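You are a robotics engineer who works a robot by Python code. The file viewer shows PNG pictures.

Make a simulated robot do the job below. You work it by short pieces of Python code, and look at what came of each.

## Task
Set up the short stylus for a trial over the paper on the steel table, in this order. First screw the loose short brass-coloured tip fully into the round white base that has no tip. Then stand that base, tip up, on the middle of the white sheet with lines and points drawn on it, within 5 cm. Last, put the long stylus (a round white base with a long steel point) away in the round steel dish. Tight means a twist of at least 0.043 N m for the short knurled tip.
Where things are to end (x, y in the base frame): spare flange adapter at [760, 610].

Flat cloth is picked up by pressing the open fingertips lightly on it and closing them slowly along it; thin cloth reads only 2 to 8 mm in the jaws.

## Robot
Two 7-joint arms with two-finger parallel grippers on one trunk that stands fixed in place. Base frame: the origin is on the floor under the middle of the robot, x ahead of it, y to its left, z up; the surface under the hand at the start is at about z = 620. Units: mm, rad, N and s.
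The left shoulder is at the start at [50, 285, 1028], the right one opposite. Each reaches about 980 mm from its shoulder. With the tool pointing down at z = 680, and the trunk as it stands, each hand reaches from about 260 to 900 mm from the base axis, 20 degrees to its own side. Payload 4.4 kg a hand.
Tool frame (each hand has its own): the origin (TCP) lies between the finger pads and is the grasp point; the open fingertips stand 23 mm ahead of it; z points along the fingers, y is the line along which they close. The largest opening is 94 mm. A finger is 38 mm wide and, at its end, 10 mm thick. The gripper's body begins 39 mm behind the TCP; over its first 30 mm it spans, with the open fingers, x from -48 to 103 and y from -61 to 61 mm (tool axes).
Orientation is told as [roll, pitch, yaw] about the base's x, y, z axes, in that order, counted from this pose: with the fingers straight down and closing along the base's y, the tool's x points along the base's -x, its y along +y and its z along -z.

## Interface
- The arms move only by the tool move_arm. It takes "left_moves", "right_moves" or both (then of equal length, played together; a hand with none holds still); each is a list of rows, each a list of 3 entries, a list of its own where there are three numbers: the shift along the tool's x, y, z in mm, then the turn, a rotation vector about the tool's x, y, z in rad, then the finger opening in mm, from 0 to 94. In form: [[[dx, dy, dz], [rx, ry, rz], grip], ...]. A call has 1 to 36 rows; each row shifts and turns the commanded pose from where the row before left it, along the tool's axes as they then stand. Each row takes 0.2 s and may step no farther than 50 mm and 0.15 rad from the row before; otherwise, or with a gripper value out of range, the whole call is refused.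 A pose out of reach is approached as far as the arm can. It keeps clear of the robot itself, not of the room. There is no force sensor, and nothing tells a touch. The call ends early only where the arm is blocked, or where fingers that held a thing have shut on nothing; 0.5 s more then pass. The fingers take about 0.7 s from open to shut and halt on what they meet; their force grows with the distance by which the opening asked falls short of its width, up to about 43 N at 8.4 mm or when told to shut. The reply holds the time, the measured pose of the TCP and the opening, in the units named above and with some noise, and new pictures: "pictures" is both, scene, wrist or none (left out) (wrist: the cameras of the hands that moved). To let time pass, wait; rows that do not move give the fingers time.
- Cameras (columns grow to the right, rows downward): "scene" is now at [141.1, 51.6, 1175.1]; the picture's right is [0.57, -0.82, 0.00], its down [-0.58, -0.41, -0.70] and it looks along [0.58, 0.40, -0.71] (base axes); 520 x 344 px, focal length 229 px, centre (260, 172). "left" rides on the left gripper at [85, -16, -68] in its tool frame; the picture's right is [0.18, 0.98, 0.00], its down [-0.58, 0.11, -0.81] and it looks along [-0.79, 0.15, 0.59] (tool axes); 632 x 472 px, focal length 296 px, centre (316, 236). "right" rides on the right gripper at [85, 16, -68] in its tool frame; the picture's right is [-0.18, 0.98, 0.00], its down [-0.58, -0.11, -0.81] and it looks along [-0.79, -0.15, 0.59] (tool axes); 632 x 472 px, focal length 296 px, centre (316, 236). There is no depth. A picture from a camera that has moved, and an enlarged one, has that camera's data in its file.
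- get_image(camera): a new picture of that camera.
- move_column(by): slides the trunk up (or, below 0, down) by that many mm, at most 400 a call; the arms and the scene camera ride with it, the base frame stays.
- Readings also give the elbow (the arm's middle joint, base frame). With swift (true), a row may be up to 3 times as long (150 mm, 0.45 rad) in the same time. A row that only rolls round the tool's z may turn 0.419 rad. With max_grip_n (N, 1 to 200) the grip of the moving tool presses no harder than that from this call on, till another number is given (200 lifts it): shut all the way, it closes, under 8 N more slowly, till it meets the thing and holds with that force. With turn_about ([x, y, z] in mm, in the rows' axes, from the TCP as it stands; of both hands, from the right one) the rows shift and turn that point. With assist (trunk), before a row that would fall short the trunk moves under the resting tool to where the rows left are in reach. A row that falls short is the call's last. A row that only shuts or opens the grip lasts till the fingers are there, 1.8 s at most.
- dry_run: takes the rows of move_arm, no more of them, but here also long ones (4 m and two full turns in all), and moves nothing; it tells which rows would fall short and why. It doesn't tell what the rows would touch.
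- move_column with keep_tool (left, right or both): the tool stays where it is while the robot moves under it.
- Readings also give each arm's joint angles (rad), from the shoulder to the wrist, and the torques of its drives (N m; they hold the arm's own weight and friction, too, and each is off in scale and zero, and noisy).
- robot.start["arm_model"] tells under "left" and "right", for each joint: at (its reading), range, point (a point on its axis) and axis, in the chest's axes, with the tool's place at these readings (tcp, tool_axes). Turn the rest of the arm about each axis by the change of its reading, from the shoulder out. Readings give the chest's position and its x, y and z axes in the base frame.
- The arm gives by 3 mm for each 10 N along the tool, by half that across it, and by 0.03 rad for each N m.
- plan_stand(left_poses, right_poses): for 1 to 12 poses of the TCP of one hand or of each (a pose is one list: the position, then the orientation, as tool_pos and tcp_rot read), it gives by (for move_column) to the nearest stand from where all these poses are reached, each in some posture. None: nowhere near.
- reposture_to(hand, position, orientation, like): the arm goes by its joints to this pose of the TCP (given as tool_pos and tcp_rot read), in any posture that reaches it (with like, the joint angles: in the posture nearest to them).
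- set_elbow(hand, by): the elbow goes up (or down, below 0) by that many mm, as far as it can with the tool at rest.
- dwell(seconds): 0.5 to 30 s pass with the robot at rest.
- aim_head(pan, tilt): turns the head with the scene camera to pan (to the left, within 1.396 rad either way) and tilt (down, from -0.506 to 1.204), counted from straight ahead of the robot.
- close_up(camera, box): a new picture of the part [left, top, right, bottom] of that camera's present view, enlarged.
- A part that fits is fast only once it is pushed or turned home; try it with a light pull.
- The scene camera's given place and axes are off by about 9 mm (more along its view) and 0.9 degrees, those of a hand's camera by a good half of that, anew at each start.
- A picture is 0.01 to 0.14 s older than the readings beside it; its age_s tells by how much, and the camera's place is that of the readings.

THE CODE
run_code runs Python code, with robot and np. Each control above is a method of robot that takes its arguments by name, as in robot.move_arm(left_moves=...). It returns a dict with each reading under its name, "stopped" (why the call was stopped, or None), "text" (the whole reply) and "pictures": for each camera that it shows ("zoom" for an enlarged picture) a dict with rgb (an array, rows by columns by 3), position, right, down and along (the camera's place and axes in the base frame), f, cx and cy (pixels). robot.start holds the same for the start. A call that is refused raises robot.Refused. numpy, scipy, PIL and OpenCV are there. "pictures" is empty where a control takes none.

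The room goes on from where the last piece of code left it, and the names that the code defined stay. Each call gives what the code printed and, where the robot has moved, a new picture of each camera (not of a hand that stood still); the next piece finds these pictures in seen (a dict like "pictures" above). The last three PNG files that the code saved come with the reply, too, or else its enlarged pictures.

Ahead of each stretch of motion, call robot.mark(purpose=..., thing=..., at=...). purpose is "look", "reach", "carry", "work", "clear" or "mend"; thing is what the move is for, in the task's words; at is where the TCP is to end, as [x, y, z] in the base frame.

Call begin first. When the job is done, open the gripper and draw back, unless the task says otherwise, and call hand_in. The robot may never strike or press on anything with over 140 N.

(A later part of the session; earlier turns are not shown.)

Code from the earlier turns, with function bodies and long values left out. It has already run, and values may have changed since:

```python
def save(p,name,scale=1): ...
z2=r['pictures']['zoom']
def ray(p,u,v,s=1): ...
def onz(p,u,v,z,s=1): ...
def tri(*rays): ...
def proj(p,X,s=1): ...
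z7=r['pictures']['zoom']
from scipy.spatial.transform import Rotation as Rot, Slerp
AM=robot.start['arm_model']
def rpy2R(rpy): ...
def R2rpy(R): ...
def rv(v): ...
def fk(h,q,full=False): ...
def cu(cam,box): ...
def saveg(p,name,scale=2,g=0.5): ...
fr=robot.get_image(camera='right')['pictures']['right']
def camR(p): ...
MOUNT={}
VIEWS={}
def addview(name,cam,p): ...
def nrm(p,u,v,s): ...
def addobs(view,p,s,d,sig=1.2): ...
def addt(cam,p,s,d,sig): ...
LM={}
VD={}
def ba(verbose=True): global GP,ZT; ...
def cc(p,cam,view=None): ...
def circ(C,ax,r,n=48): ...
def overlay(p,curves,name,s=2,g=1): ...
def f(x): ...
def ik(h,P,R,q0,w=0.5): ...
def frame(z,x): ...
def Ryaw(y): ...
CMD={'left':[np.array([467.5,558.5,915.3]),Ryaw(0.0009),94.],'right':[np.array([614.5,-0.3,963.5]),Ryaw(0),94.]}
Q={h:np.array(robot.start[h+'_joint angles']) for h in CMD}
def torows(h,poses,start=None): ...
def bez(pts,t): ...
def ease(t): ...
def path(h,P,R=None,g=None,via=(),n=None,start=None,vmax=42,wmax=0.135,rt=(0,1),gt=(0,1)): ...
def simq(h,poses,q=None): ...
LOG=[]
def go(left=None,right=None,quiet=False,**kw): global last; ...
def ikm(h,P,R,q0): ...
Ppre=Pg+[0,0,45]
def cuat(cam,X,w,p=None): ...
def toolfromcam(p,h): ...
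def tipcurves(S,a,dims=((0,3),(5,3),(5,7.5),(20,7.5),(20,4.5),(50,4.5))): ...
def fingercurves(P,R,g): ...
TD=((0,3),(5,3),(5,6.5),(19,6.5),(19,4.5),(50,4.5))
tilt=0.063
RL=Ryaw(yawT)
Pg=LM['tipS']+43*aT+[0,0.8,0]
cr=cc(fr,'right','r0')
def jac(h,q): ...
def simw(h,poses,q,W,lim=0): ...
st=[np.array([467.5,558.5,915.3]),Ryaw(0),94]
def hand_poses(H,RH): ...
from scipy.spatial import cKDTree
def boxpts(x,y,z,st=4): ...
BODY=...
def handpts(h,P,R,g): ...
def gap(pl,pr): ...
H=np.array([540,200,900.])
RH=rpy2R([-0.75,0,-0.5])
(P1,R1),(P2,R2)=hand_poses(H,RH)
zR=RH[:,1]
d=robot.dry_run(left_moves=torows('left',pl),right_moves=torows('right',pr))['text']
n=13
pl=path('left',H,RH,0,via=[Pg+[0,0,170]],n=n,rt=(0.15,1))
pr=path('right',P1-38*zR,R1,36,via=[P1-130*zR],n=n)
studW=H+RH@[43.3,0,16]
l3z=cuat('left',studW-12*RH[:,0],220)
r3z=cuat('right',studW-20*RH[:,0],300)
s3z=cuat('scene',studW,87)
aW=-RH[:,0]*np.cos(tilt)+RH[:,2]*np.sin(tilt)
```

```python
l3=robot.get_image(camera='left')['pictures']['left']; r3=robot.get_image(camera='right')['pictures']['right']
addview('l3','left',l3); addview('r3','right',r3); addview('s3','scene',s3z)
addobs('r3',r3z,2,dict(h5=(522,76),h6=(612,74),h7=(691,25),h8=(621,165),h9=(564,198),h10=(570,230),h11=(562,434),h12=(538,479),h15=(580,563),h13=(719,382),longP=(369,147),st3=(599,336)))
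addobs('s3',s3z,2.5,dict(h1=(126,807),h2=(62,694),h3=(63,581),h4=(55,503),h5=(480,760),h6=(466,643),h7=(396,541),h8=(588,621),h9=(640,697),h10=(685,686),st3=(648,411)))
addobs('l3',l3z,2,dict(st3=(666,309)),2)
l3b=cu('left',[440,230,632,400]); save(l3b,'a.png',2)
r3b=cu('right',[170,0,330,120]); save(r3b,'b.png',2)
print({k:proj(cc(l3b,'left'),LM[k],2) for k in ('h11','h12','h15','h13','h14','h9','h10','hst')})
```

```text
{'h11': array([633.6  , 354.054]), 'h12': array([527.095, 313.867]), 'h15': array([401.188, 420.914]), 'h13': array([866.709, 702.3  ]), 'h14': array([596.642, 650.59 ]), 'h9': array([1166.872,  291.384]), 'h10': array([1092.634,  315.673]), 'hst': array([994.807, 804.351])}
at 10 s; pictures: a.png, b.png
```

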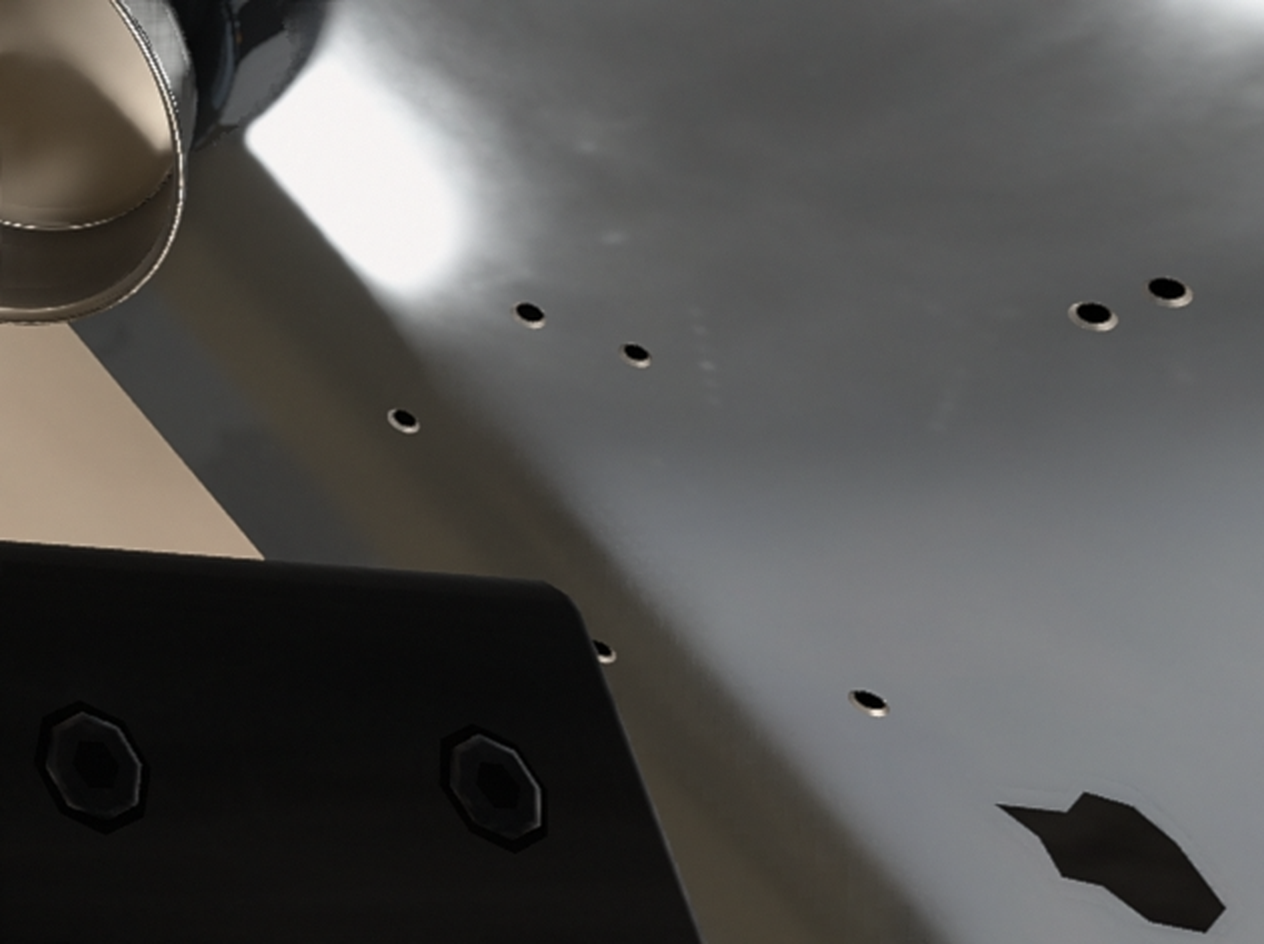

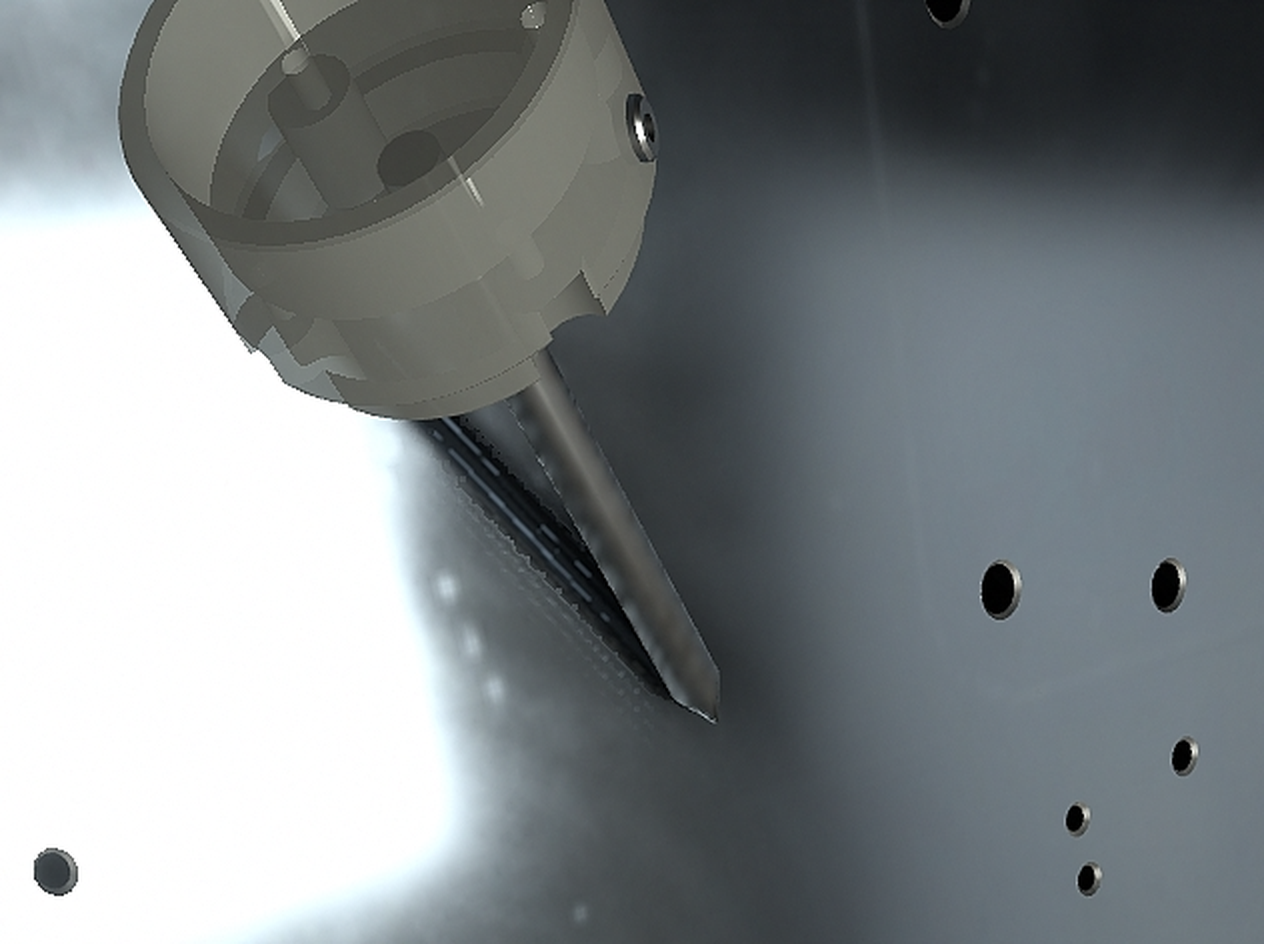

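```python
addobs('l3',l3b,2,dict(h11=(635,355),h12=(530,315),h15=(404,420),h13=(869,702),h9=(1168,291),h10=(1093,315),hst=(995,804)))
addobs('r3',r3b,2,dict(longB=(409,160),longS=(649,130)),2)
addobs('l0',z7,2,dict(longB=(364,342),longS=(448,571)),2)
addobs('s0',z2,2.5,dict(longB=(700,348),longS=(679,215)),2)
sd=ba()
print(LM['st3'],studW,LM['longB'],LM['longP'],LM['longS'],VD)
def toolview(v):
    h,P,R=VIEWS[v]; e=VD[v]; R2_=R@rv(e[3:]); Rt=R2_@MOUNT[h][1].T; return P+R@e[:3]-Rt@MOUNT[h][0],Rt
for v in ('l3','r3'):
    P,R=toolview(v); print(v,'stud in tool',R.T@(LM['st3']-P),'tool err',P-CMD[VIEWS[v][0]][0])
P,R=toolview('r3'); sR=R.T@(LM['st3']-P)
P1n=CMD['right'][0]+R1@(sR-[1,0,12]); print(P1n-P1,gap((H,RH,8),(P1n,R1,30)))
if np.linalg.norm(P1n-P1)<3:
    robot.mark(purpose='reach',thing='short brass-coloured tip',at=P1n.round(1).tolist())
    r=go(right=path('right',P1n,R1,28,n=4)+[(P1n,R1,28),(P1n,R1,0)],max_grip_n=25)
    l4z=cuat('left',studW-12*RH[:,0],260); r4z=cuat('right',studW-20*RH[:,0],300)
    saveg(l4z,'a.png',1.5,0.6); saveg(r4z,'b.png',1.5,0.6)
```

```text
cost 35.80602597993844 zt 618.9623426027673 +- 0.7060048884605885 g [ 25.924 -47.545  21.29   38.782  25.702  46.078 -57.7    18.039]
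scene [ 0.777  5.545 -4.979 -0.009  0.008  0.013] [1.01  0.929 1.012 0.002 0.002 0.002]
left [ 2.858 -5.813  0.669  0.006  0.001 -0.006] [0.226 0.306 0.514 0.002 0.001 0.001]
right [ 3.208  4.326  3.546  0.007 -0.008  0.005] [0.281 0.305 0.51  0.002 0.001 0.001]
('right', 'r-', array([-0.105, -2.102]))
[497.11  211.31  889.822] [496.772 211.188 888.293] [549.78  303.228 651.156] [648.921 280.329 620.131] [563.226 318.798 676.708] {'s0': array([-0.023, -0.063, -0.   , -0.   ,  0.   , -0.   ]), 'l0': array([-0.441,  0.236,  0.284, -0.001, -0.   ,  0.   ]), 'r0': array([-0.19 , -0.068, -0.158,  0.   , -0.   , -0.   ]), 'l1': array([ 0.549, -0.359,  0.028,  0.001,  0.002, -0.   ]), 'l3': array([ 0.246, -0.562, -0.253,  0.   , -0.   ,  0.001]), 'r3': array([ 0.382,  0.481, -0.13 , -0.   , -0.001, -0.   ]), 's3': array([ 0.027,  0.086, -0.008,  0.   , -0.   ,  0.   ])}
l3 stud in tool [42.602  0.122 16.762] tool err [-0.079  1.044  2.38 ]
r3 stud in tool [-1.655  1.778 49.86 ] tool err [-0.767 -0.323  0.353]
[ 2.899 -0.453  1.271] 1.9714182284008532
at 10 s; pictures: none, as the robot has not moved
```

```python
P1n=CMD['right'][0]+R1@[0,1.7,38]; print(gap((H,RH,8),(P1n,R1,30)))
robot.mark(purpose='reach',thing='short brass-coloured tip',at=P1n.round(1).tolist())
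r=go(right=path('right',P1n,R1,26,n=4)+[(P1n,R1,26),(P1n,R1,0)],max_grip_n=25)
print(r['left_tool_pos'],r['left_gripper_width'])
l4z=cuat('left',studW-12*RH[:,0],260); r4z=cuat('right',studW-20*RH[:,0],300)
saveg(l4z,'a.png',1.5,0.6); saveg(r4z,'b.png',2,0.6)
```

```text
4.559778431699109
right t 12.3 pos [491.8, 204.0, 898.0] err [-0.639 -0.937  0.221] [-0.001  0.     0.004] grip 11.5 
   q [ 1.335  0.065 -1.396  1.785 -2.257  1.101 -0.831] tau [24.42, -0.89, 9.86, 2.29, -0.15, -0.53, 0.31] elbow [460.3, -292.8, 930.2] chest [0.6, -1.2, 1026.9]
[539.6, 200.3, 901.6] 7.4
at 12 s; pictures: scene, right, a.png, b.png
```

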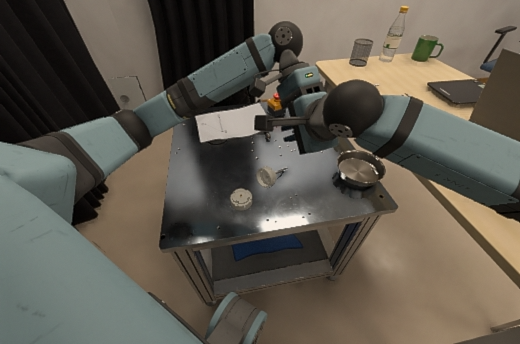

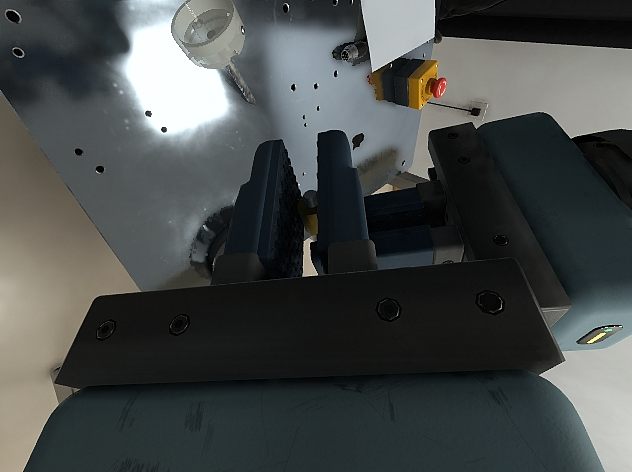

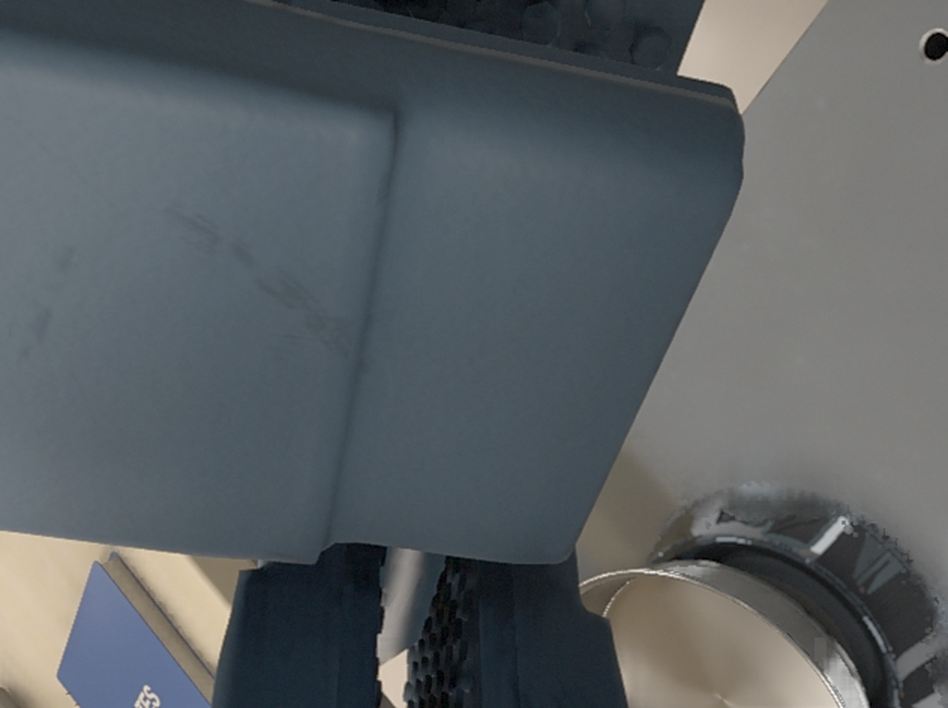

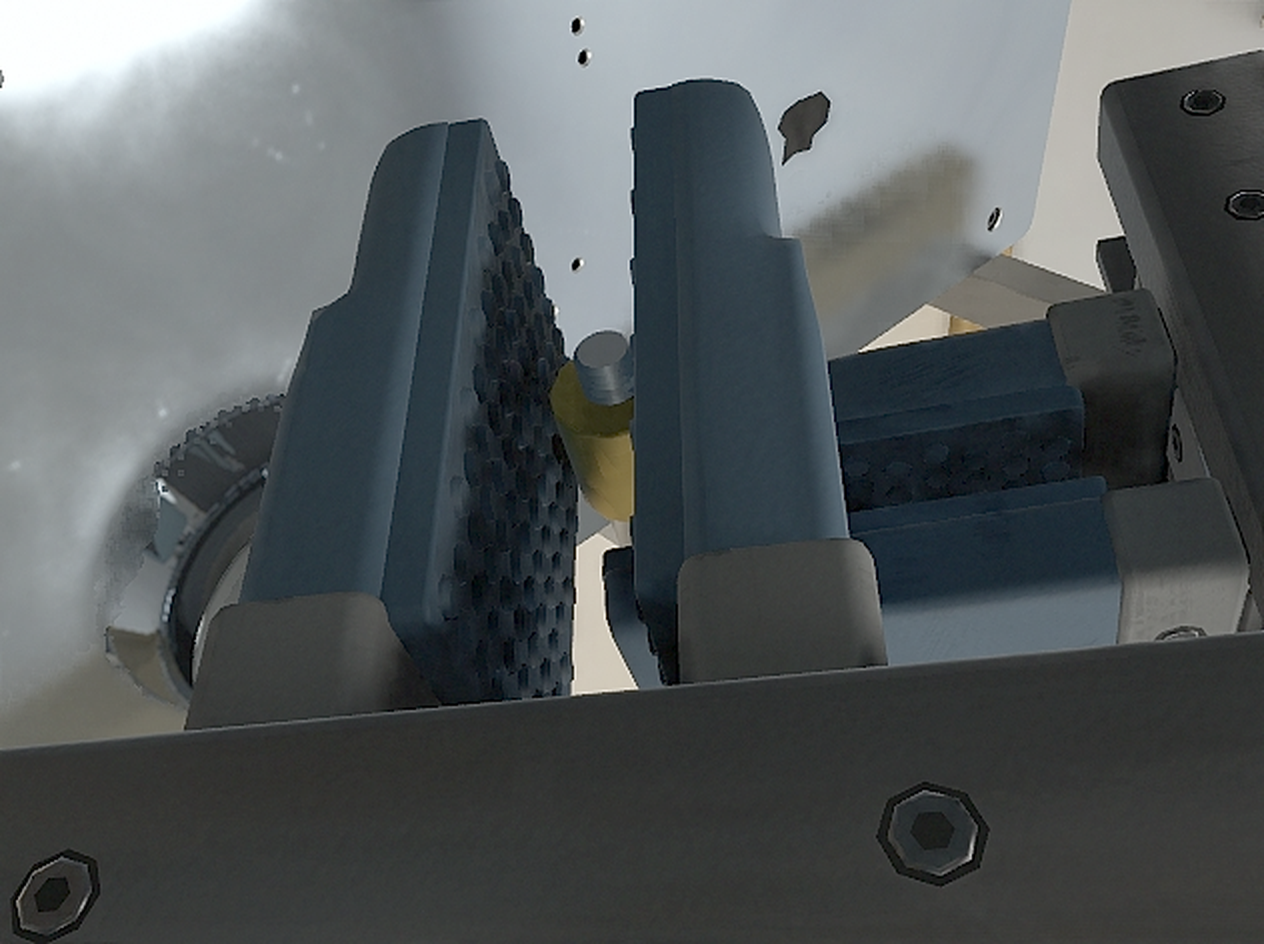

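```python
offL=np.array([-0.3,0.6,1.8]); offR=np.array([-0.55,-0.45,0.25])
R2=frame(zR,RH[:,2]); P2n=H+offL+RH@[0,0,50]-R2@[-1.65,0,11.9]-offR
best=None
for vx,vz in [(44,55),(35,52),(30,48),(40,50)]:
    via=H+RH@[vx,-12,vz]; pr=path('right',P2n,R2,0,via=[via]); g=[round(gap((H+offL,RH,28),(b[0],b[1],12)),1) for b in pr]; print(vx,vz,g)
via=H+RH@[40,-12,50]; pr=path('right',P2n,R2,0,via=[via])
pr=[tuple(CMD['right'])]+pr; pl=[(H,RH,28)]*len(pr)
d=robot.dry_run(left_moves=torows('left',pl),right_moves=torows('right',pr))['text']; print(d)
if d.startswith('every') and min(g)>4:
    robot.mark(purpose='carry',thing='short brass-coloured tip',at=P2n.round(1).tolist())
    r=go(left=pl,right=pr)
    stud2=H+offL+RH@[0,0,50]; a2=-RH[:,2]
    l5z=cuat('left',stud2+30*a2,260); r5z=cuat('right',stud2+20*a2,260); s5z=cuat('scene',stud2+25*a2,87)
    overlay(cc(l5z,'left'),tipcurves(stud2,a2,TD),'a.png',2,0.6); overlay(cc(r5z,'right'),tipcurves(stud2,a2,TD),'b.png',2,0.6); overlay(cc(s5z,'scene'),tipcurves(stud2,a2,TD),'c.png',2.5,0.6)
```

```text
44 55 [np.float64(5.3), np.float64(5.8), np.float64(6.0), np.float64(6.1), np.float64(6.0), np.float64(5.6), np.float64(5.7), np.float64(6.0), np.float64(6.4), np.float64(6.5), np.float64(6.9), np.float64(7.0), np.float64(7.7), np.float64(8.2), np.float64(9.0), np.float64(9.4)]
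35 52 [np.float64(4.8), np.float64(4.6), np.float64(3.9), np.float64(3.2), np.float64(2.4), np.float64(1.6), np.float64(1.5), np.float64(1.8), np.float64(2.6), np.float64(3.3), np.float64(4.3), np.float64(5.5), np.float64(6.5), np.float64(7.7), np.float64(8.7), np.float64(9.4)]
30 48 [np.float64(4.5), np.float64(3.8), np.float64(2.8), np.float64(2.0), np.float64(1.0), np.float64(0.7), np.float64(0.8), np.float64(1.4), np.float64(0.9), np.float64(0.6), np.float64(2.6), np.float64(3.7), np.float64(5.5), np.float64(7.2), np.float64(8.5), np.float64(9.4)]
40 50 [np.float64(5.1), np.float64(5.2), np.float64(5.0), np.float64(4.8), np.float64(4.5), np.float64(3.9), np.float64(3.0), np.float64(2.8), np.float64(3.4), np.float64(3.6), np.float64(4.5), np.float64(5.2), np.float64(6.4), np.float64(7.4), np.float64(8.7), np.float64(9.4)]
every row is in reach
at 12 s; pictures: scene
```

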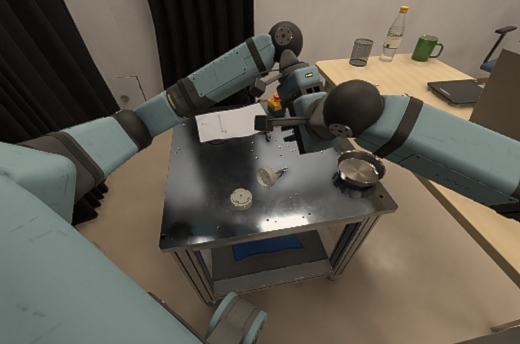

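```python
via=H+RH@[46,-12,56]; pr=path('right',P2n,R2,0,via=[via],wmax=0.148)
print([round(float(gap((H+offL,RH,28),(b[0],b[1],12))),1) for b in pr])
pr=[tuple(CMD['right'])]+pr; pl=[(H,RH,28)]*len(pr)
robot.mark(purpose='carry',thing='short brass-coloured tip',at=P2n.round(1).tolist())
r=go(left=pl,right=pr)
stud2=H+offL+RH@[0,0,50]; a2=-RH[:,2]
l5z=cuat('left',stud2+30*a2,260); r5z=cuat('right',stud2+20*a2,260); s5z=cuat('scene',stud2+25*a2,87)
overlay(cc(l5z,'left'),tipcurves(stud2,a2,TD),'a.png',2,0.6); overlay(cc(r5z,'right'),tipcurves(stud2,a2,TD),'b.png',2,0.6); overlay(cc(s5z,'scene'),tipcurves(stud2,a2,TD),'c.png',2.5,0.6)
```

```text
[5.5, 6.0, 6.4, 6.7, 6.6, 6.6, 6.9, 7.3, 7.4, 7.4, 7.6, 7.8, 8.3, 9.0, 9.4]
left t 16.1 pos [539.6, 200.3, 901.6] err [-0.4  0.3  1.6] [0.001 0.    0.001] grip 28.4 
   q [ 0.974  0.712 -0.763  1.794  1.897 -1.696  0.525] tau [24.11, 3.13, 11.9, 2.68, 0.53, 0.03, -0.08] elbow [327.1, 550.6, 854.6] chest [0.6, -1.2, 1026.9]
right t 16.1 pos [518.9, 161.5, 871.2] err [-0.297 -1.012 -0.67 ] [ 0.002  0.001 -0.003] grip 11.5 
   q [ 1.695  0.157 -1.803  1.808 -2.143  0.703 -2.218] tau [26.0, 2.16, 10.58, -0.52, -0.41, -0.5, 0.28] elbow [463.9, -332.8, 1073.6] chest [0.6, -1.2, 1026.9]
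at 16 s; pictures: scene, right, left, a.png, b.png, c.png
```

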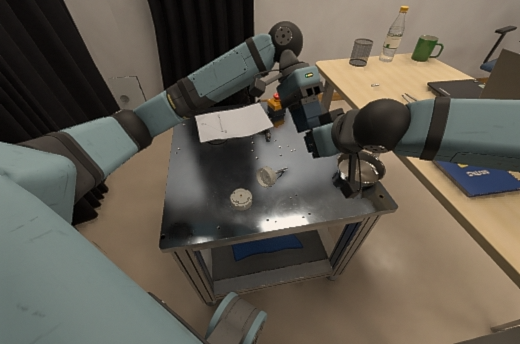

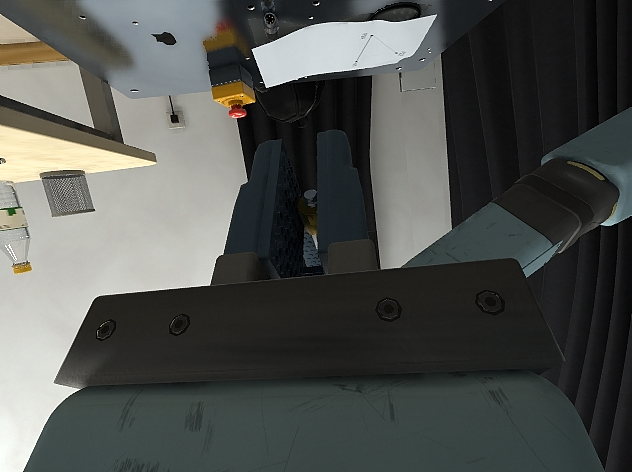

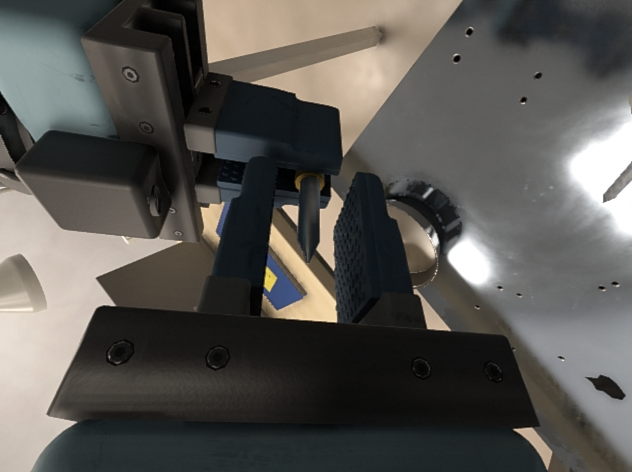

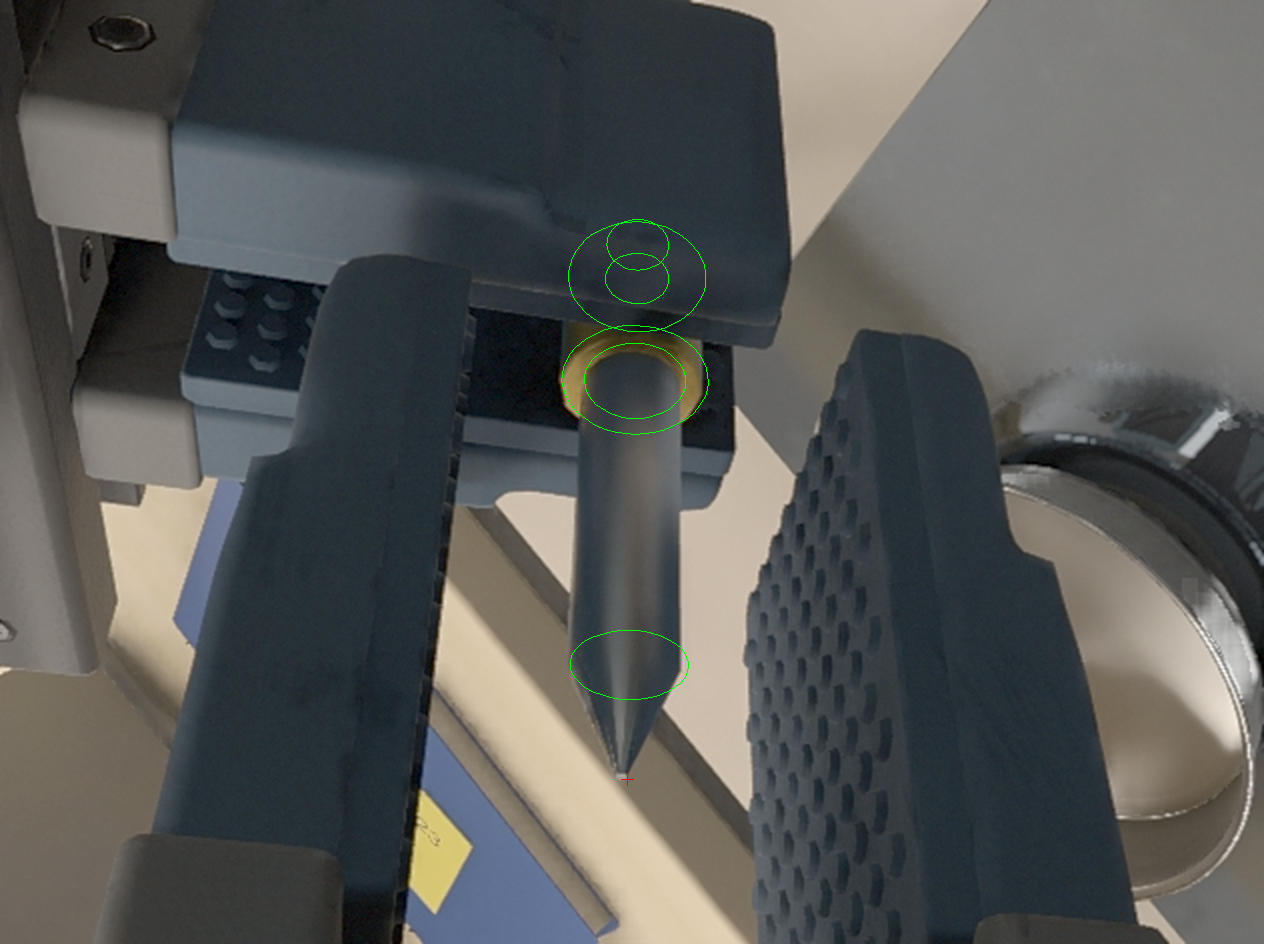

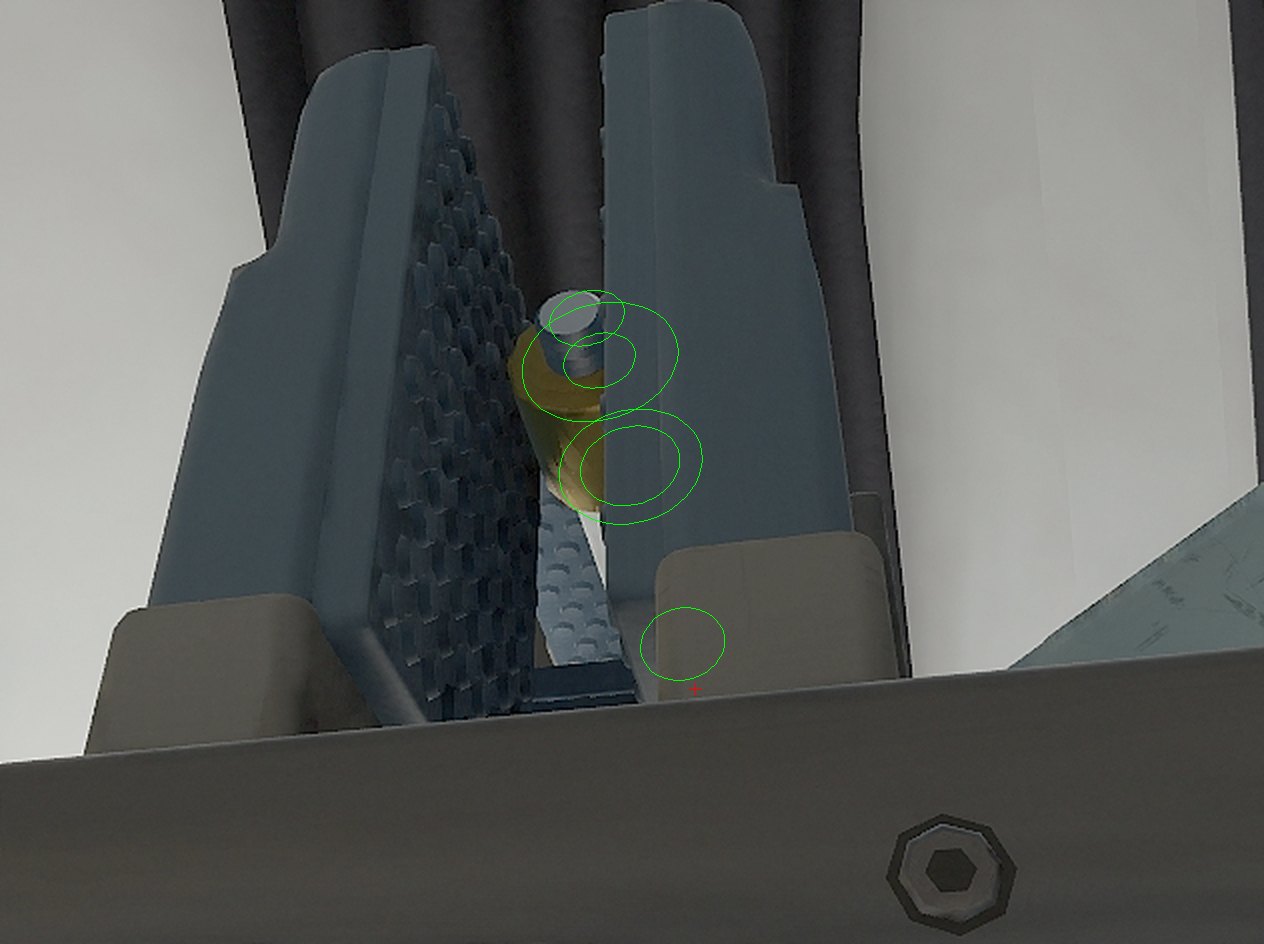

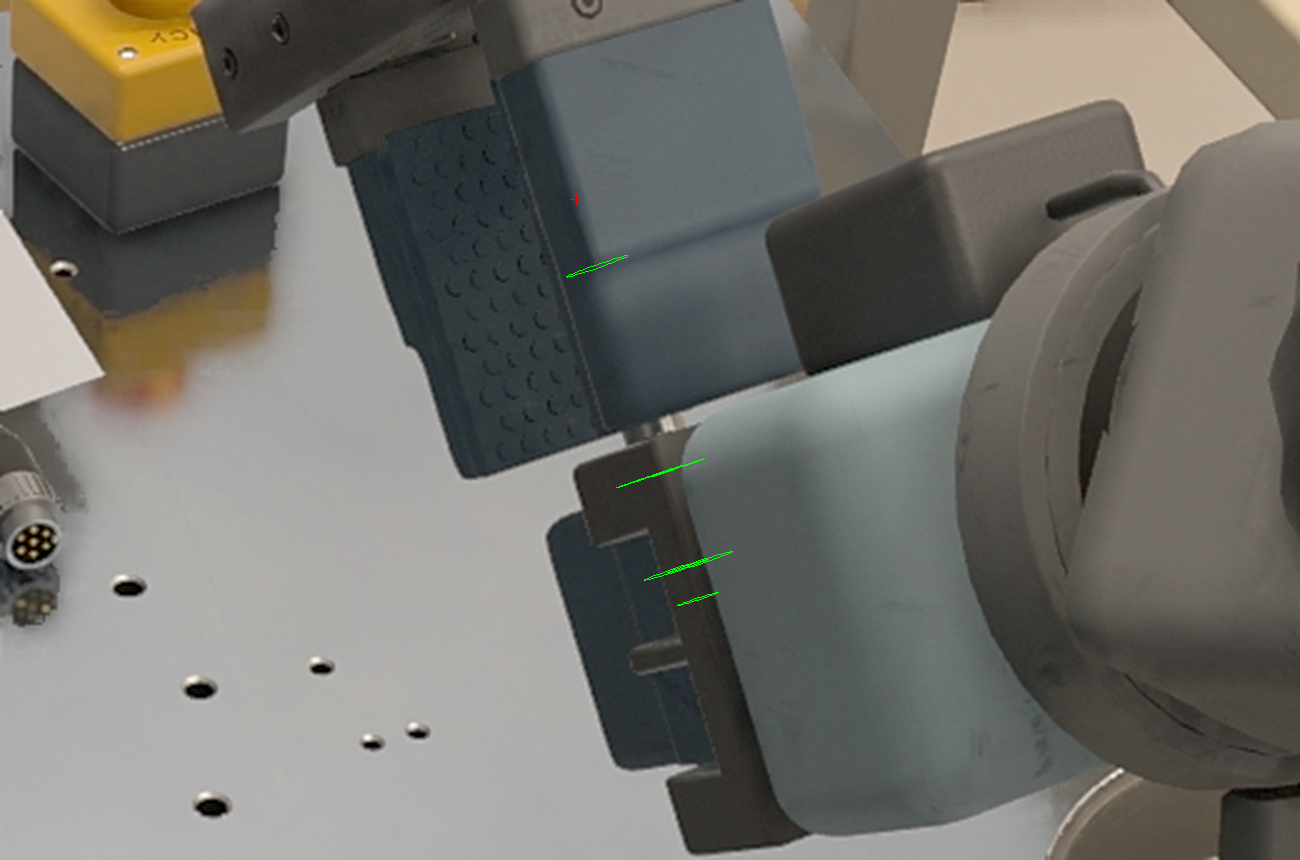

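```python
robot.mark(purpose='reach',thing='short brass-coloured tip',at=H.tolist())
r=go(left=[(H,RH,0)],max_grip_n=35)
print(r['right_tool_pos'],r['right_gripper_width'])
l6z=cuat('left',stud2+30*a2,260); overlay(cc(l6z,'left'),tipcurves(stud2,a2,TD),'a.png',2,0.6)
B=onz(cc(z2,'scene','s0'),364,594,650.3,2.5); print(B)
def trap(t,a=0.2):
    v=1/(1-a)
    return v*t*t/(2*a) if t<a else (1-v*(1-t)**2/(2*a) if t>1-a else v*(t-a/2))
def ease(t): return 0.25*t+0.75*trap(float(t),0.25)
YAW0=1.8
Pab=B+[0,0,50+18]
pl=path('left',Pab,Ryaw(YAW0),0,via=[H-90*RH[:,2],Pab+[0,0,120]],wmax=0.148,rt=(0.08,1))
PR=np.array([510,112,755.])
pr=path('right',PR,R2,40,via=[P2n-60*zR+20*RH[:,2]],n=9)
pl=[(H,RH,0)]+pl; pr=[(P2n,R2,40)]+[(a,b,40) for a,b,c in pr]; pr+=[pr[-1]]*(len(pl)-len(pr))
print(len(pl),[round(float(gap((a[0],a[1],8),b))) for a,b in zip(pl,pr)])
print(robot.dry_run(left_moves=torows('left',pl),right_moves=torows('right',pr))['text'])
def fakecam(h,P,R):
    Rc=R@MOUNT[h][1]; return cc(dict(position=P+R@MOUNT[h][0],right=Rc[:,0],down=Rc[:,1],along=Rc[:,2],f=295.6,cx=316,cy=236),h)
fc=fakecam('right',PR,R2); print(fc['position'],proj(fc,B),proj(fc,B-[0,30,31]),proj(fc,B+[0,0,60]))
print([round(float(gap((B+[0,0,27],Ryaw(y),30),(PR,R2,40)))) for y in np.arange(0,6.3,0.5)])
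qs=simw('right',pr,Q['right'],[1]*7); print(qs[-1],fk('right',qs[-1],True)[2][3])
```

```text
left t 17.3 pos [538.9, 200.1, 902.0] err [-1.1  0.1  2. ] [ 0.002 -0.    -0.   ] grip 7.5 
   q [ 0.974  0.712 -0.763  1.794  1.897 -1.696  0.525] tau [24.11, 3.02, 11.65, 2.54, 0.44, -0.07, -0.01] elbow [327.1, 550.6, 854.6] chest [0.6, -1.2, 1026.9]
[518.7, 161.7, 871.1] 11.5
[445.656 325.33  650.3  ]
23 [8, 14, 26, 42, 62, 84, 102, 116, 130, 138, 140, 142, 145, 134, 125, 119, 111, 102, 96, 87, 81, 78, 76]
every row is in reach
[443.785  28.666 744.211] [533.23  22.68] [531.76  -46.961] [534.583 108.44 ]
[123, 125, 104, 71, 77, 110, 116, 128, 111, 113, 130, 114, 111]
[ 1.488  0.257 -1.89   1.855 -2.449  0.657 -2.145] [ 459.067 -373.311  987.708]
at 17 s; pictures: scene, left, a.png
```

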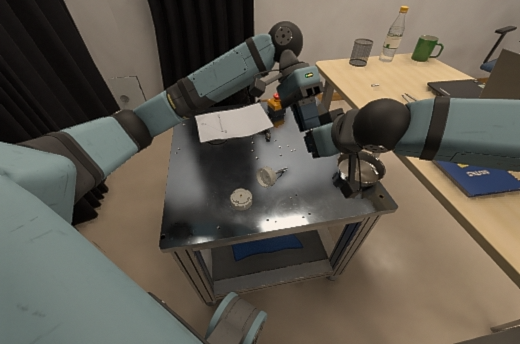

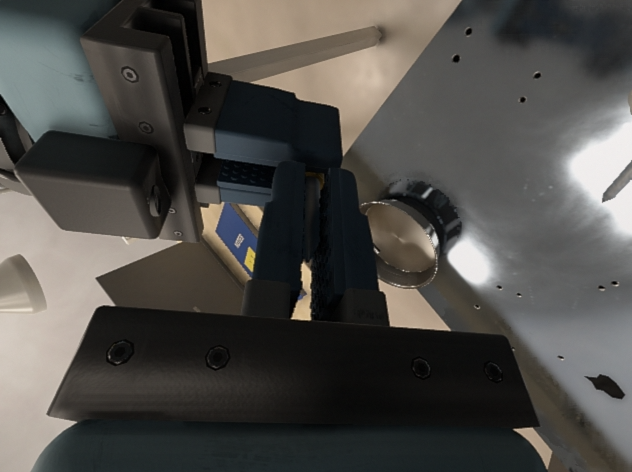

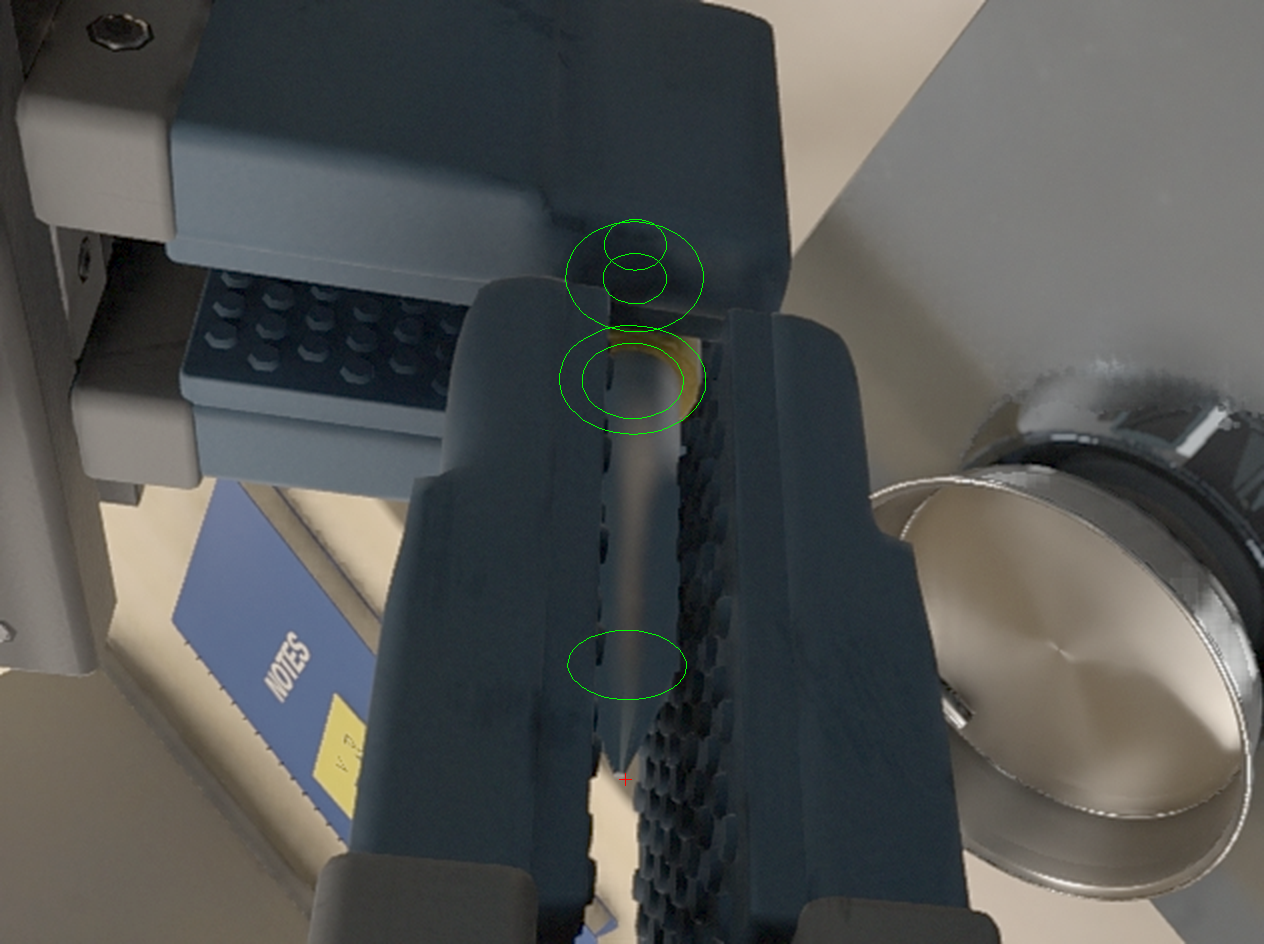

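```python
Cw=np.array([440,50,742.])
d_want=ray(fc,490,85)[1]; d_is=(B-Cw)/np.linalg.norm(B-Cw)
w=np.cross(d_want,d_is); dR=rv(w/np.linalg.norm(w)*np.arcsin(np.linalg.norm(w)))
R3=dR@R2; PR=Cw-R3@MOUNT['right'][0]; fc=fakecam('right',PR,R3); print(w,PR,proj(fc,B),proj(fc,B-[0,30,31]),proj(fc,B+[0,0,60]))
pr=path('right',PR,R3,40,via=[P2n-60*zR+20*RH[:,2]],n=9)
pr=[(P2n,R2,40)]+[(a,b,40) for a,b,c in pr]; pr+=[pr[-1]]*(len(pl)-len(pr))
g1=[round(float(gap((a[0],a[1],8),b))) for a,b in zip(pl,pr)]; g2=[round(float(gap((B+[0,0,27],Ryaw(y),30),(PR,R3,40)))) for y in np.arange(0,6.3,0.5)]; print(g1,g2,handpts('right',PR,R3,40)[:,2].min())
d=robot.dry_run(left_moves=torows('left',pl),right_moves=torows('right',pr))['text']; print(d)
if d.startswith('every') and min(g2)>35:
    robot.mark(purpose='carry',thing='short brass-coloured tip',at=Pab.round(1).tolist())
    r=go(left=pl,right=pr)
    stud7=Pab-[0,0,50]; up=np.array([0,0,1.])
    def basecurves(B): return [circ(B,up,3),circ(B,up,27),circ([B[0],B[1],ZT],up,31.5)]
    l7z=cuat('left',B+[0,0,10],160); r7z=cuat('right',B+[0,0,10],106); s7z=cuat('scene',B+[0,0,10],87)
    saveg(l7z,'a.png',2,0.8);saveg(r7z,'b.png',2,0.8);saveg(s7z,'c.png',2.5,0.8)
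```

```text
[-0.123  0.028  0.077] [499.117 143.01  745.209] [488.424  76.979] [483.265  13.961] [493.391 156.293]
[8, 14, 26, 43, 62, 80, 87, 98, 110, 116, 113, 112, 112, 104, 91, 82, 81, 69, 67, 65, 60, 55, 51] [92, 92, 74, 38, 47, 85, 89, 96, 86, 92, 100, 87, 89] 713.4966553357144
every row is in reach
left t 22.7 pos [445.9, 324.5, 718.0] err [ 0.244 -0.83  -0.3  ] [ 0.003 -0.002 -0.004] grip 7.4 
   q [ 0.735  1.065 -1.007  2.152  1.15  -1.611  2.765] tau [16.8, 7.97, 11.72, 3.42, -0.18, -0.31, -0.07] elbow [202.6, 644.9, 869.8] chest [0.7, -1.1, 1027.4]
right t 22.7 pos [499.7, 143.4, 745.7] err [0.583 0.39  0.491] [0.001 0.001 0.001] grip 39.7 
   q [ 1.553  0.138 -1.941  1.778 -2.236  0.667 -2.288] tau [25.53, 1.89, 9.75, 0.89, -0.27, -0.58, 0.25] elbow [466.4, -323.8, 1013.3] chest [0.7, -1.1, 1027.4]
at 23 s; pictures: scene, right, left, a.png, b.png, c.png
```

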